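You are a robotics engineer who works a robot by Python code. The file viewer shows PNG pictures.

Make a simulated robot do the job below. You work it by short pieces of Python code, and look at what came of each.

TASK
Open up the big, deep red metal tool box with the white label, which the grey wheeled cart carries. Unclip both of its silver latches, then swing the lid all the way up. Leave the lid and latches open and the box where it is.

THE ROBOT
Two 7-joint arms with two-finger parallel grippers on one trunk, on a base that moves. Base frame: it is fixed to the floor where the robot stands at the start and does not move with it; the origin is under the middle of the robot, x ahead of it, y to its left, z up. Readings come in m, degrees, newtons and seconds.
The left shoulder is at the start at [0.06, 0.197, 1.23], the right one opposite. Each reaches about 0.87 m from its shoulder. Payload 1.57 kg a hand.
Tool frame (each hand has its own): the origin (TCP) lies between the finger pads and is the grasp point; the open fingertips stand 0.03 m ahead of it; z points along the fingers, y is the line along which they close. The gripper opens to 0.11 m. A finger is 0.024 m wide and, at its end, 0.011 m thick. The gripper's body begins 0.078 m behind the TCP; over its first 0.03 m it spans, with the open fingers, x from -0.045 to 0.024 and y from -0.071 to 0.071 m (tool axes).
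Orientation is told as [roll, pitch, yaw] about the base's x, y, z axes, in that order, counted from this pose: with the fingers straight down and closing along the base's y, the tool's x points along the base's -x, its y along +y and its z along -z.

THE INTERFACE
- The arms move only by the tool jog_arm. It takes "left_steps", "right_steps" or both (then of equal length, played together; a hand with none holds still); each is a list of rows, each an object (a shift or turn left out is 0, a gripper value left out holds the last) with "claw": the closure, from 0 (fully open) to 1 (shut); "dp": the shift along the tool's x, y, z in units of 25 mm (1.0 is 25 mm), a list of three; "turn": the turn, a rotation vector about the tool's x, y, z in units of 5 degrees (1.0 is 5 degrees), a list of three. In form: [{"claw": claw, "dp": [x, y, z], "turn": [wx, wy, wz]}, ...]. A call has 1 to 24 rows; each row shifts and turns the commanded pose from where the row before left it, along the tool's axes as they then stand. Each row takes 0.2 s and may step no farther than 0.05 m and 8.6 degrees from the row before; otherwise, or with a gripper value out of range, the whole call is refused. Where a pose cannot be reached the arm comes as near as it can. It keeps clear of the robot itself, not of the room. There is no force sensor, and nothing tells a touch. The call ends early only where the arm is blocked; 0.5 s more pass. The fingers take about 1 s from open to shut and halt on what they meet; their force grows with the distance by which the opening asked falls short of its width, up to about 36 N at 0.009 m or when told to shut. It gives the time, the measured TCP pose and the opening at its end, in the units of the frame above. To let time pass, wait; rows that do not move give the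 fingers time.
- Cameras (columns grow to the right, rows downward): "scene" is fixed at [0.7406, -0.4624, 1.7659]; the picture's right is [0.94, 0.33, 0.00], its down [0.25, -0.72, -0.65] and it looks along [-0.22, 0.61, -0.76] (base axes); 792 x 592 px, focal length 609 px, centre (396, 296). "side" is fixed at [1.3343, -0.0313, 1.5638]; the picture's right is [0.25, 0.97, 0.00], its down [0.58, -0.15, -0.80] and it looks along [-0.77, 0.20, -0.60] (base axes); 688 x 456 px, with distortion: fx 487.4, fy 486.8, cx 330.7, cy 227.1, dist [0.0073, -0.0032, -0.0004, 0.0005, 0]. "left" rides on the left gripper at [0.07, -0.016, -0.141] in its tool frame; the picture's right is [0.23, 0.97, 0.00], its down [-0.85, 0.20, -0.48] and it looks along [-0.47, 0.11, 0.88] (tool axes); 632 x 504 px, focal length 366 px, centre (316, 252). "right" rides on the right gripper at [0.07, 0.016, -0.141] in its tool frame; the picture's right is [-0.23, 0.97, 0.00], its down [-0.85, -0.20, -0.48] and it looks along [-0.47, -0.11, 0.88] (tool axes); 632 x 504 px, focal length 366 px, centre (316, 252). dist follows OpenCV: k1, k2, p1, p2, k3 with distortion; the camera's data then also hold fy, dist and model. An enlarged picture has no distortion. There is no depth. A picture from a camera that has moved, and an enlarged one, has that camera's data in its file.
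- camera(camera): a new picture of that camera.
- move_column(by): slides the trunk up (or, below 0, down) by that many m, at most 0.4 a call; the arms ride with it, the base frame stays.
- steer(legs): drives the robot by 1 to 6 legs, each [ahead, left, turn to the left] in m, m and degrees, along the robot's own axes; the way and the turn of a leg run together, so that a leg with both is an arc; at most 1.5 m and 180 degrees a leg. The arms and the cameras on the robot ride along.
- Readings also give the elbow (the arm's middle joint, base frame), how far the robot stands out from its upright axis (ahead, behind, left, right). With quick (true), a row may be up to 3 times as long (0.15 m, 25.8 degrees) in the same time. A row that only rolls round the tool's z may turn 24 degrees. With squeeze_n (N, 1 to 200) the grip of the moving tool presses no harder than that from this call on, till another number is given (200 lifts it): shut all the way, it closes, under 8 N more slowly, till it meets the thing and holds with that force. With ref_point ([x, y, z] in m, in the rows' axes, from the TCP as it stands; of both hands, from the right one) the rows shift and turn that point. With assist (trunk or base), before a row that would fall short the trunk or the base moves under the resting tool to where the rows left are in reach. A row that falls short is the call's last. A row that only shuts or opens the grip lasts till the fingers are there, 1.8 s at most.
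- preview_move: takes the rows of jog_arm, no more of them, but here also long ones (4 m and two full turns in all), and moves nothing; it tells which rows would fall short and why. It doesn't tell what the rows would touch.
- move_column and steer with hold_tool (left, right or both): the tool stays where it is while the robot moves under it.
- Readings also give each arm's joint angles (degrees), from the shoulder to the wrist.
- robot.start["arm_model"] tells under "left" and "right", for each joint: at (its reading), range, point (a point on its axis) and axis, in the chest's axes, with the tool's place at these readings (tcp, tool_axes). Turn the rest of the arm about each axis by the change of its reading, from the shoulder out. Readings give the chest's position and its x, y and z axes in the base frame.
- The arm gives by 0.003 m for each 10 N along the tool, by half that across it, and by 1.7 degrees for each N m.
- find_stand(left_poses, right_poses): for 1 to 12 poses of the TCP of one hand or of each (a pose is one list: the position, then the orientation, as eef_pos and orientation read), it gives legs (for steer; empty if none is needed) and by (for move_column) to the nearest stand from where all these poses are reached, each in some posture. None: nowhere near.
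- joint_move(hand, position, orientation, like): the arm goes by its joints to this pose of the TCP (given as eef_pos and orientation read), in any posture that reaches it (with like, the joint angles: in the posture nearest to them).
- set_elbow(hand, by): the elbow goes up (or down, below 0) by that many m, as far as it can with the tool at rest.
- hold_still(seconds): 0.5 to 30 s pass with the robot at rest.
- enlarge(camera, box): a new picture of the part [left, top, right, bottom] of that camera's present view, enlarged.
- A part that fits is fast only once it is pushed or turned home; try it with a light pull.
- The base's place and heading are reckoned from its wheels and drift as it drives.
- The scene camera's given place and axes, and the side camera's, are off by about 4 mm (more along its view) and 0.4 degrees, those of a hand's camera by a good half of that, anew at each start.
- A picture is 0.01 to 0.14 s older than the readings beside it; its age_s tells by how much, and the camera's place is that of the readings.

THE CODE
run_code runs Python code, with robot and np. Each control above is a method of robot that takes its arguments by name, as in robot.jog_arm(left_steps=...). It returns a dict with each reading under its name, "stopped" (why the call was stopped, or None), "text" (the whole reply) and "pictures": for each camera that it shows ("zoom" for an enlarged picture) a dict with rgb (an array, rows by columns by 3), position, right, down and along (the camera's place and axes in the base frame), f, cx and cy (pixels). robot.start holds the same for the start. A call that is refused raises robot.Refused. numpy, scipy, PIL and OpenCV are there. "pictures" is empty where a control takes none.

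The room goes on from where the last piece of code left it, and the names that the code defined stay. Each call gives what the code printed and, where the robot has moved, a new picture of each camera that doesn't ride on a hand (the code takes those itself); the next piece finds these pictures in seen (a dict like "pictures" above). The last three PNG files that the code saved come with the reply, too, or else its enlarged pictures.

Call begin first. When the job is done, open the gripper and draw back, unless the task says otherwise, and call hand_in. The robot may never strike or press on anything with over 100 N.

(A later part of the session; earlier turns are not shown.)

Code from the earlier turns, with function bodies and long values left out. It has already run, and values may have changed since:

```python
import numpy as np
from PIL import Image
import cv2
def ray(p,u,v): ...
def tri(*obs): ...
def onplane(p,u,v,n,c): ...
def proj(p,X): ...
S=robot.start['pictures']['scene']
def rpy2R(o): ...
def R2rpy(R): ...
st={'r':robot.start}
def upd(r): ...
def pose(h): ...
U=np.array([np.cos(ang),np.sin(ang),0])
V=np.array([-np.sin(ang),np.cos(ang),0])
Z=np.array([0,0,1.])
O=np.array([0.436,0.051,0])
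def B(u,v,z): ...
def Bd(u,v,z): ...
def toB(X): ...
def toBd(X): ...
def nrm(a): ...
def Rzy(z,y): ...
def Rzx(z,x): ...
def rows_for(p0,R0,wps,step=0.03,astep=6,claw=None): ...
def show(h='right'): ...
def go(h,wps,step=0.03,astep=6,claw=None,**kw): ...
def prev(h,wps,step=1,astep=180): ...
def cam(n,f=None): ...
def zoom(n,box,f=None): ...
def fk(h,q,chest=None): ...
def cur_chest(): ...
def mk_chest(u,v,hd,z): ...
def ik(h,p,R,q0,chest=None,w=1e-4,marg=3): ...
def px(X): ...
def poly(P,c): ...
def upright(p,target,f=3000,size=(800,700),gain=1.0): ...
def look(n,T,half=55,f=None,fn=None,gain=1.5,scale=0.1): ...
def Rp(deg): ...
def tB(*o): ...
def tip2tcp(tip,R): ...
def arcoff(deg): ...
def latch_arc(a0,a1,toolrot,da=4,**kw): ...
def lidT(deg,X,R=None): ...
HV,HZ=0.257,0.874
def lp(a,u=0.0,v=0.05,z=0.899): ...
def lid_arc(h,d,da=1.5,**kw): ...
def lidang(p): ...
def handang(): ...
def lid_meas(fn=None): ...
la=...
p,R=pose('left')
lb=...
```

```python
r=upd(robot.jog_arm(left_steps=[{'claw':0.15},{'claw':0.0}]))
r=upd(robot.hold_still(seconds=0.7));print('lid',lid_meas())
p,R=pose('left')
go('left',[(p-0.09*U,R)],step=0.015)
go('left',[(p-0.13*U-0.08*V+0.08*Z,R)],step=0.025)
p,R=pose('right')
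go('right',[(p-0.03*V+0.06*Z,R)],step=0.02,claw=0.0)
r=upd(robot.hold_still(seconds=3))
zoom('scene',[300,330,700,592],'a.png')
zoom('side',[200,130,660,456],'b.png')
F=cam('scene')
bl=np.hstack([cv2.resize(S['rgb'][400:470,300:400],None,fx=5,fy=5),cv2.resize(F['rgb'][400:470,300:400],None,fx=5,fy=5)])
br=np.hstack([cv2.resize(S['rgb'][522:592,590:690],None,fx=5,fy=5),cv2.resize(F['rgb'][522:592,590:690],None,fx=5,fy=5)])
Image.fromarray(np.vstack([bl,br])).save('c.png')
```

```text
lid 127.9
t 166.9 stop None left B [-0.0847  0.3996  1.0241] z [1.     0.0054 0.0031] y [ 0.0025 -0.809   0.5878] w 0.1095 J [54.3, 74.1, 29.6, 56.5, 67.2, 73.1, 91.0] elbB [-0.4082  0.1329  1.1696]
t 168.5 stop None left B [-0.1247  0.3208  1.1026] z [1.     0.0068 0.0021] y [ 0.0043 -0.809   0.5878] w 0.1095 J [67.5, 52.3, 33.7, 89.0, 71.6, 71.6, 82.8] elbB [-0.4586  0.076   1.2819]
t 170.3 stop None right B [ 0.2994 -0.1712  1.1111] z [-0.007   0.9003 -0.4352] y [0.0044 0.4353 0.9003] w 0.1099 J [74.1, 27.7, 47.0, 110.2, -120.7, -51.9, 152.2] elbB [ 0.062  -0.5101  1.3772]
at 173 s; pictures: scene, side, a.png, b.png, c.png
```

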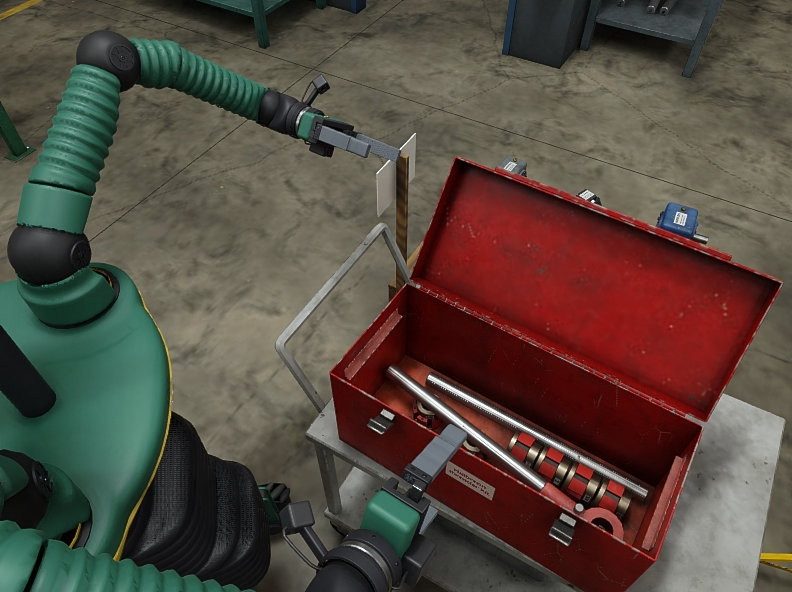

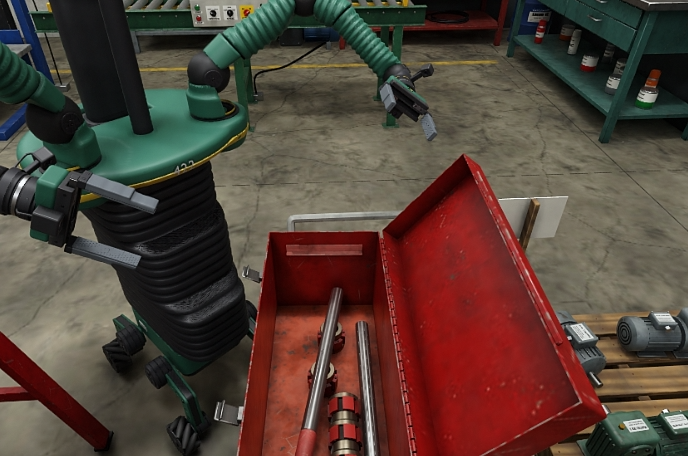

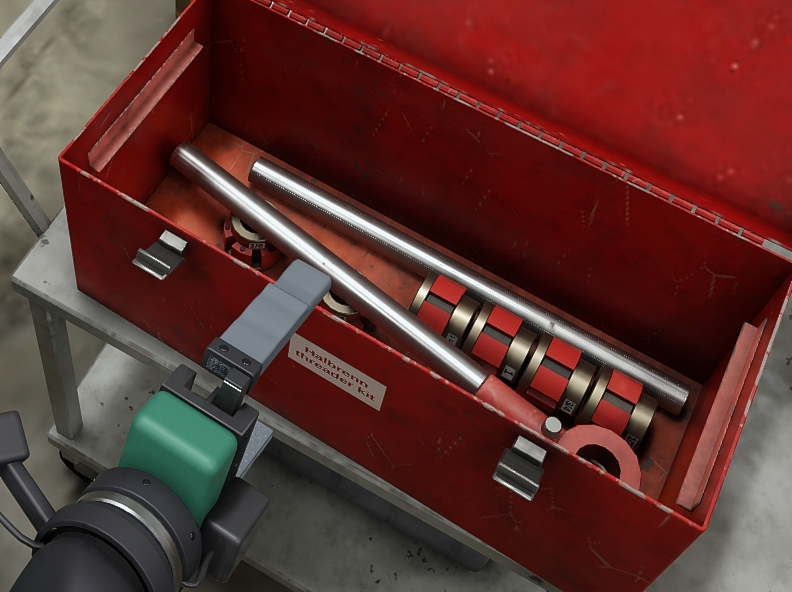

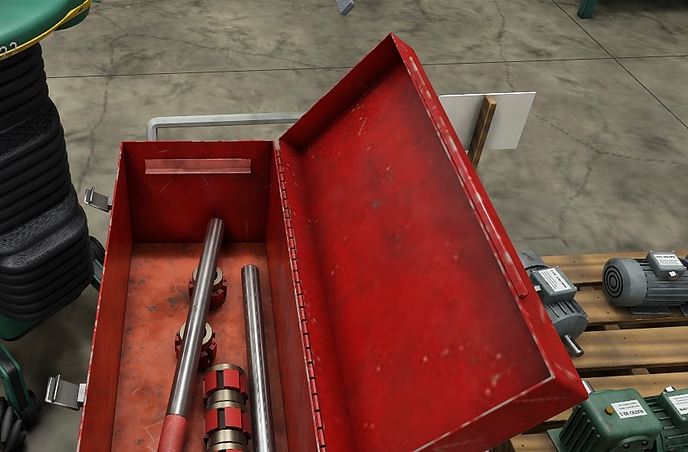

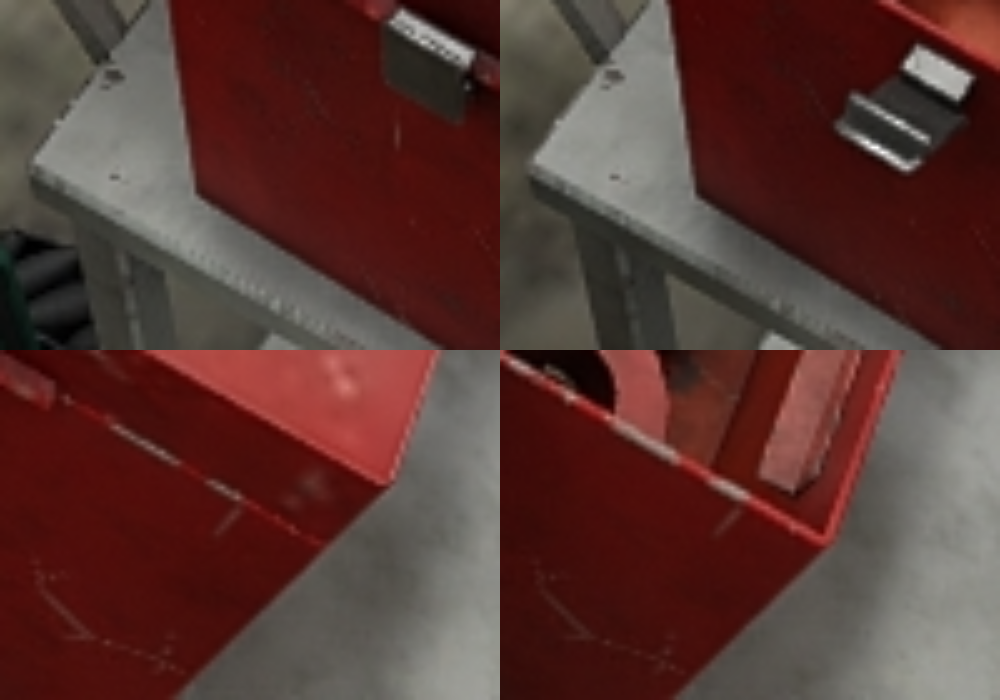

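Request:
hand_in()

```text
Handed in.
```

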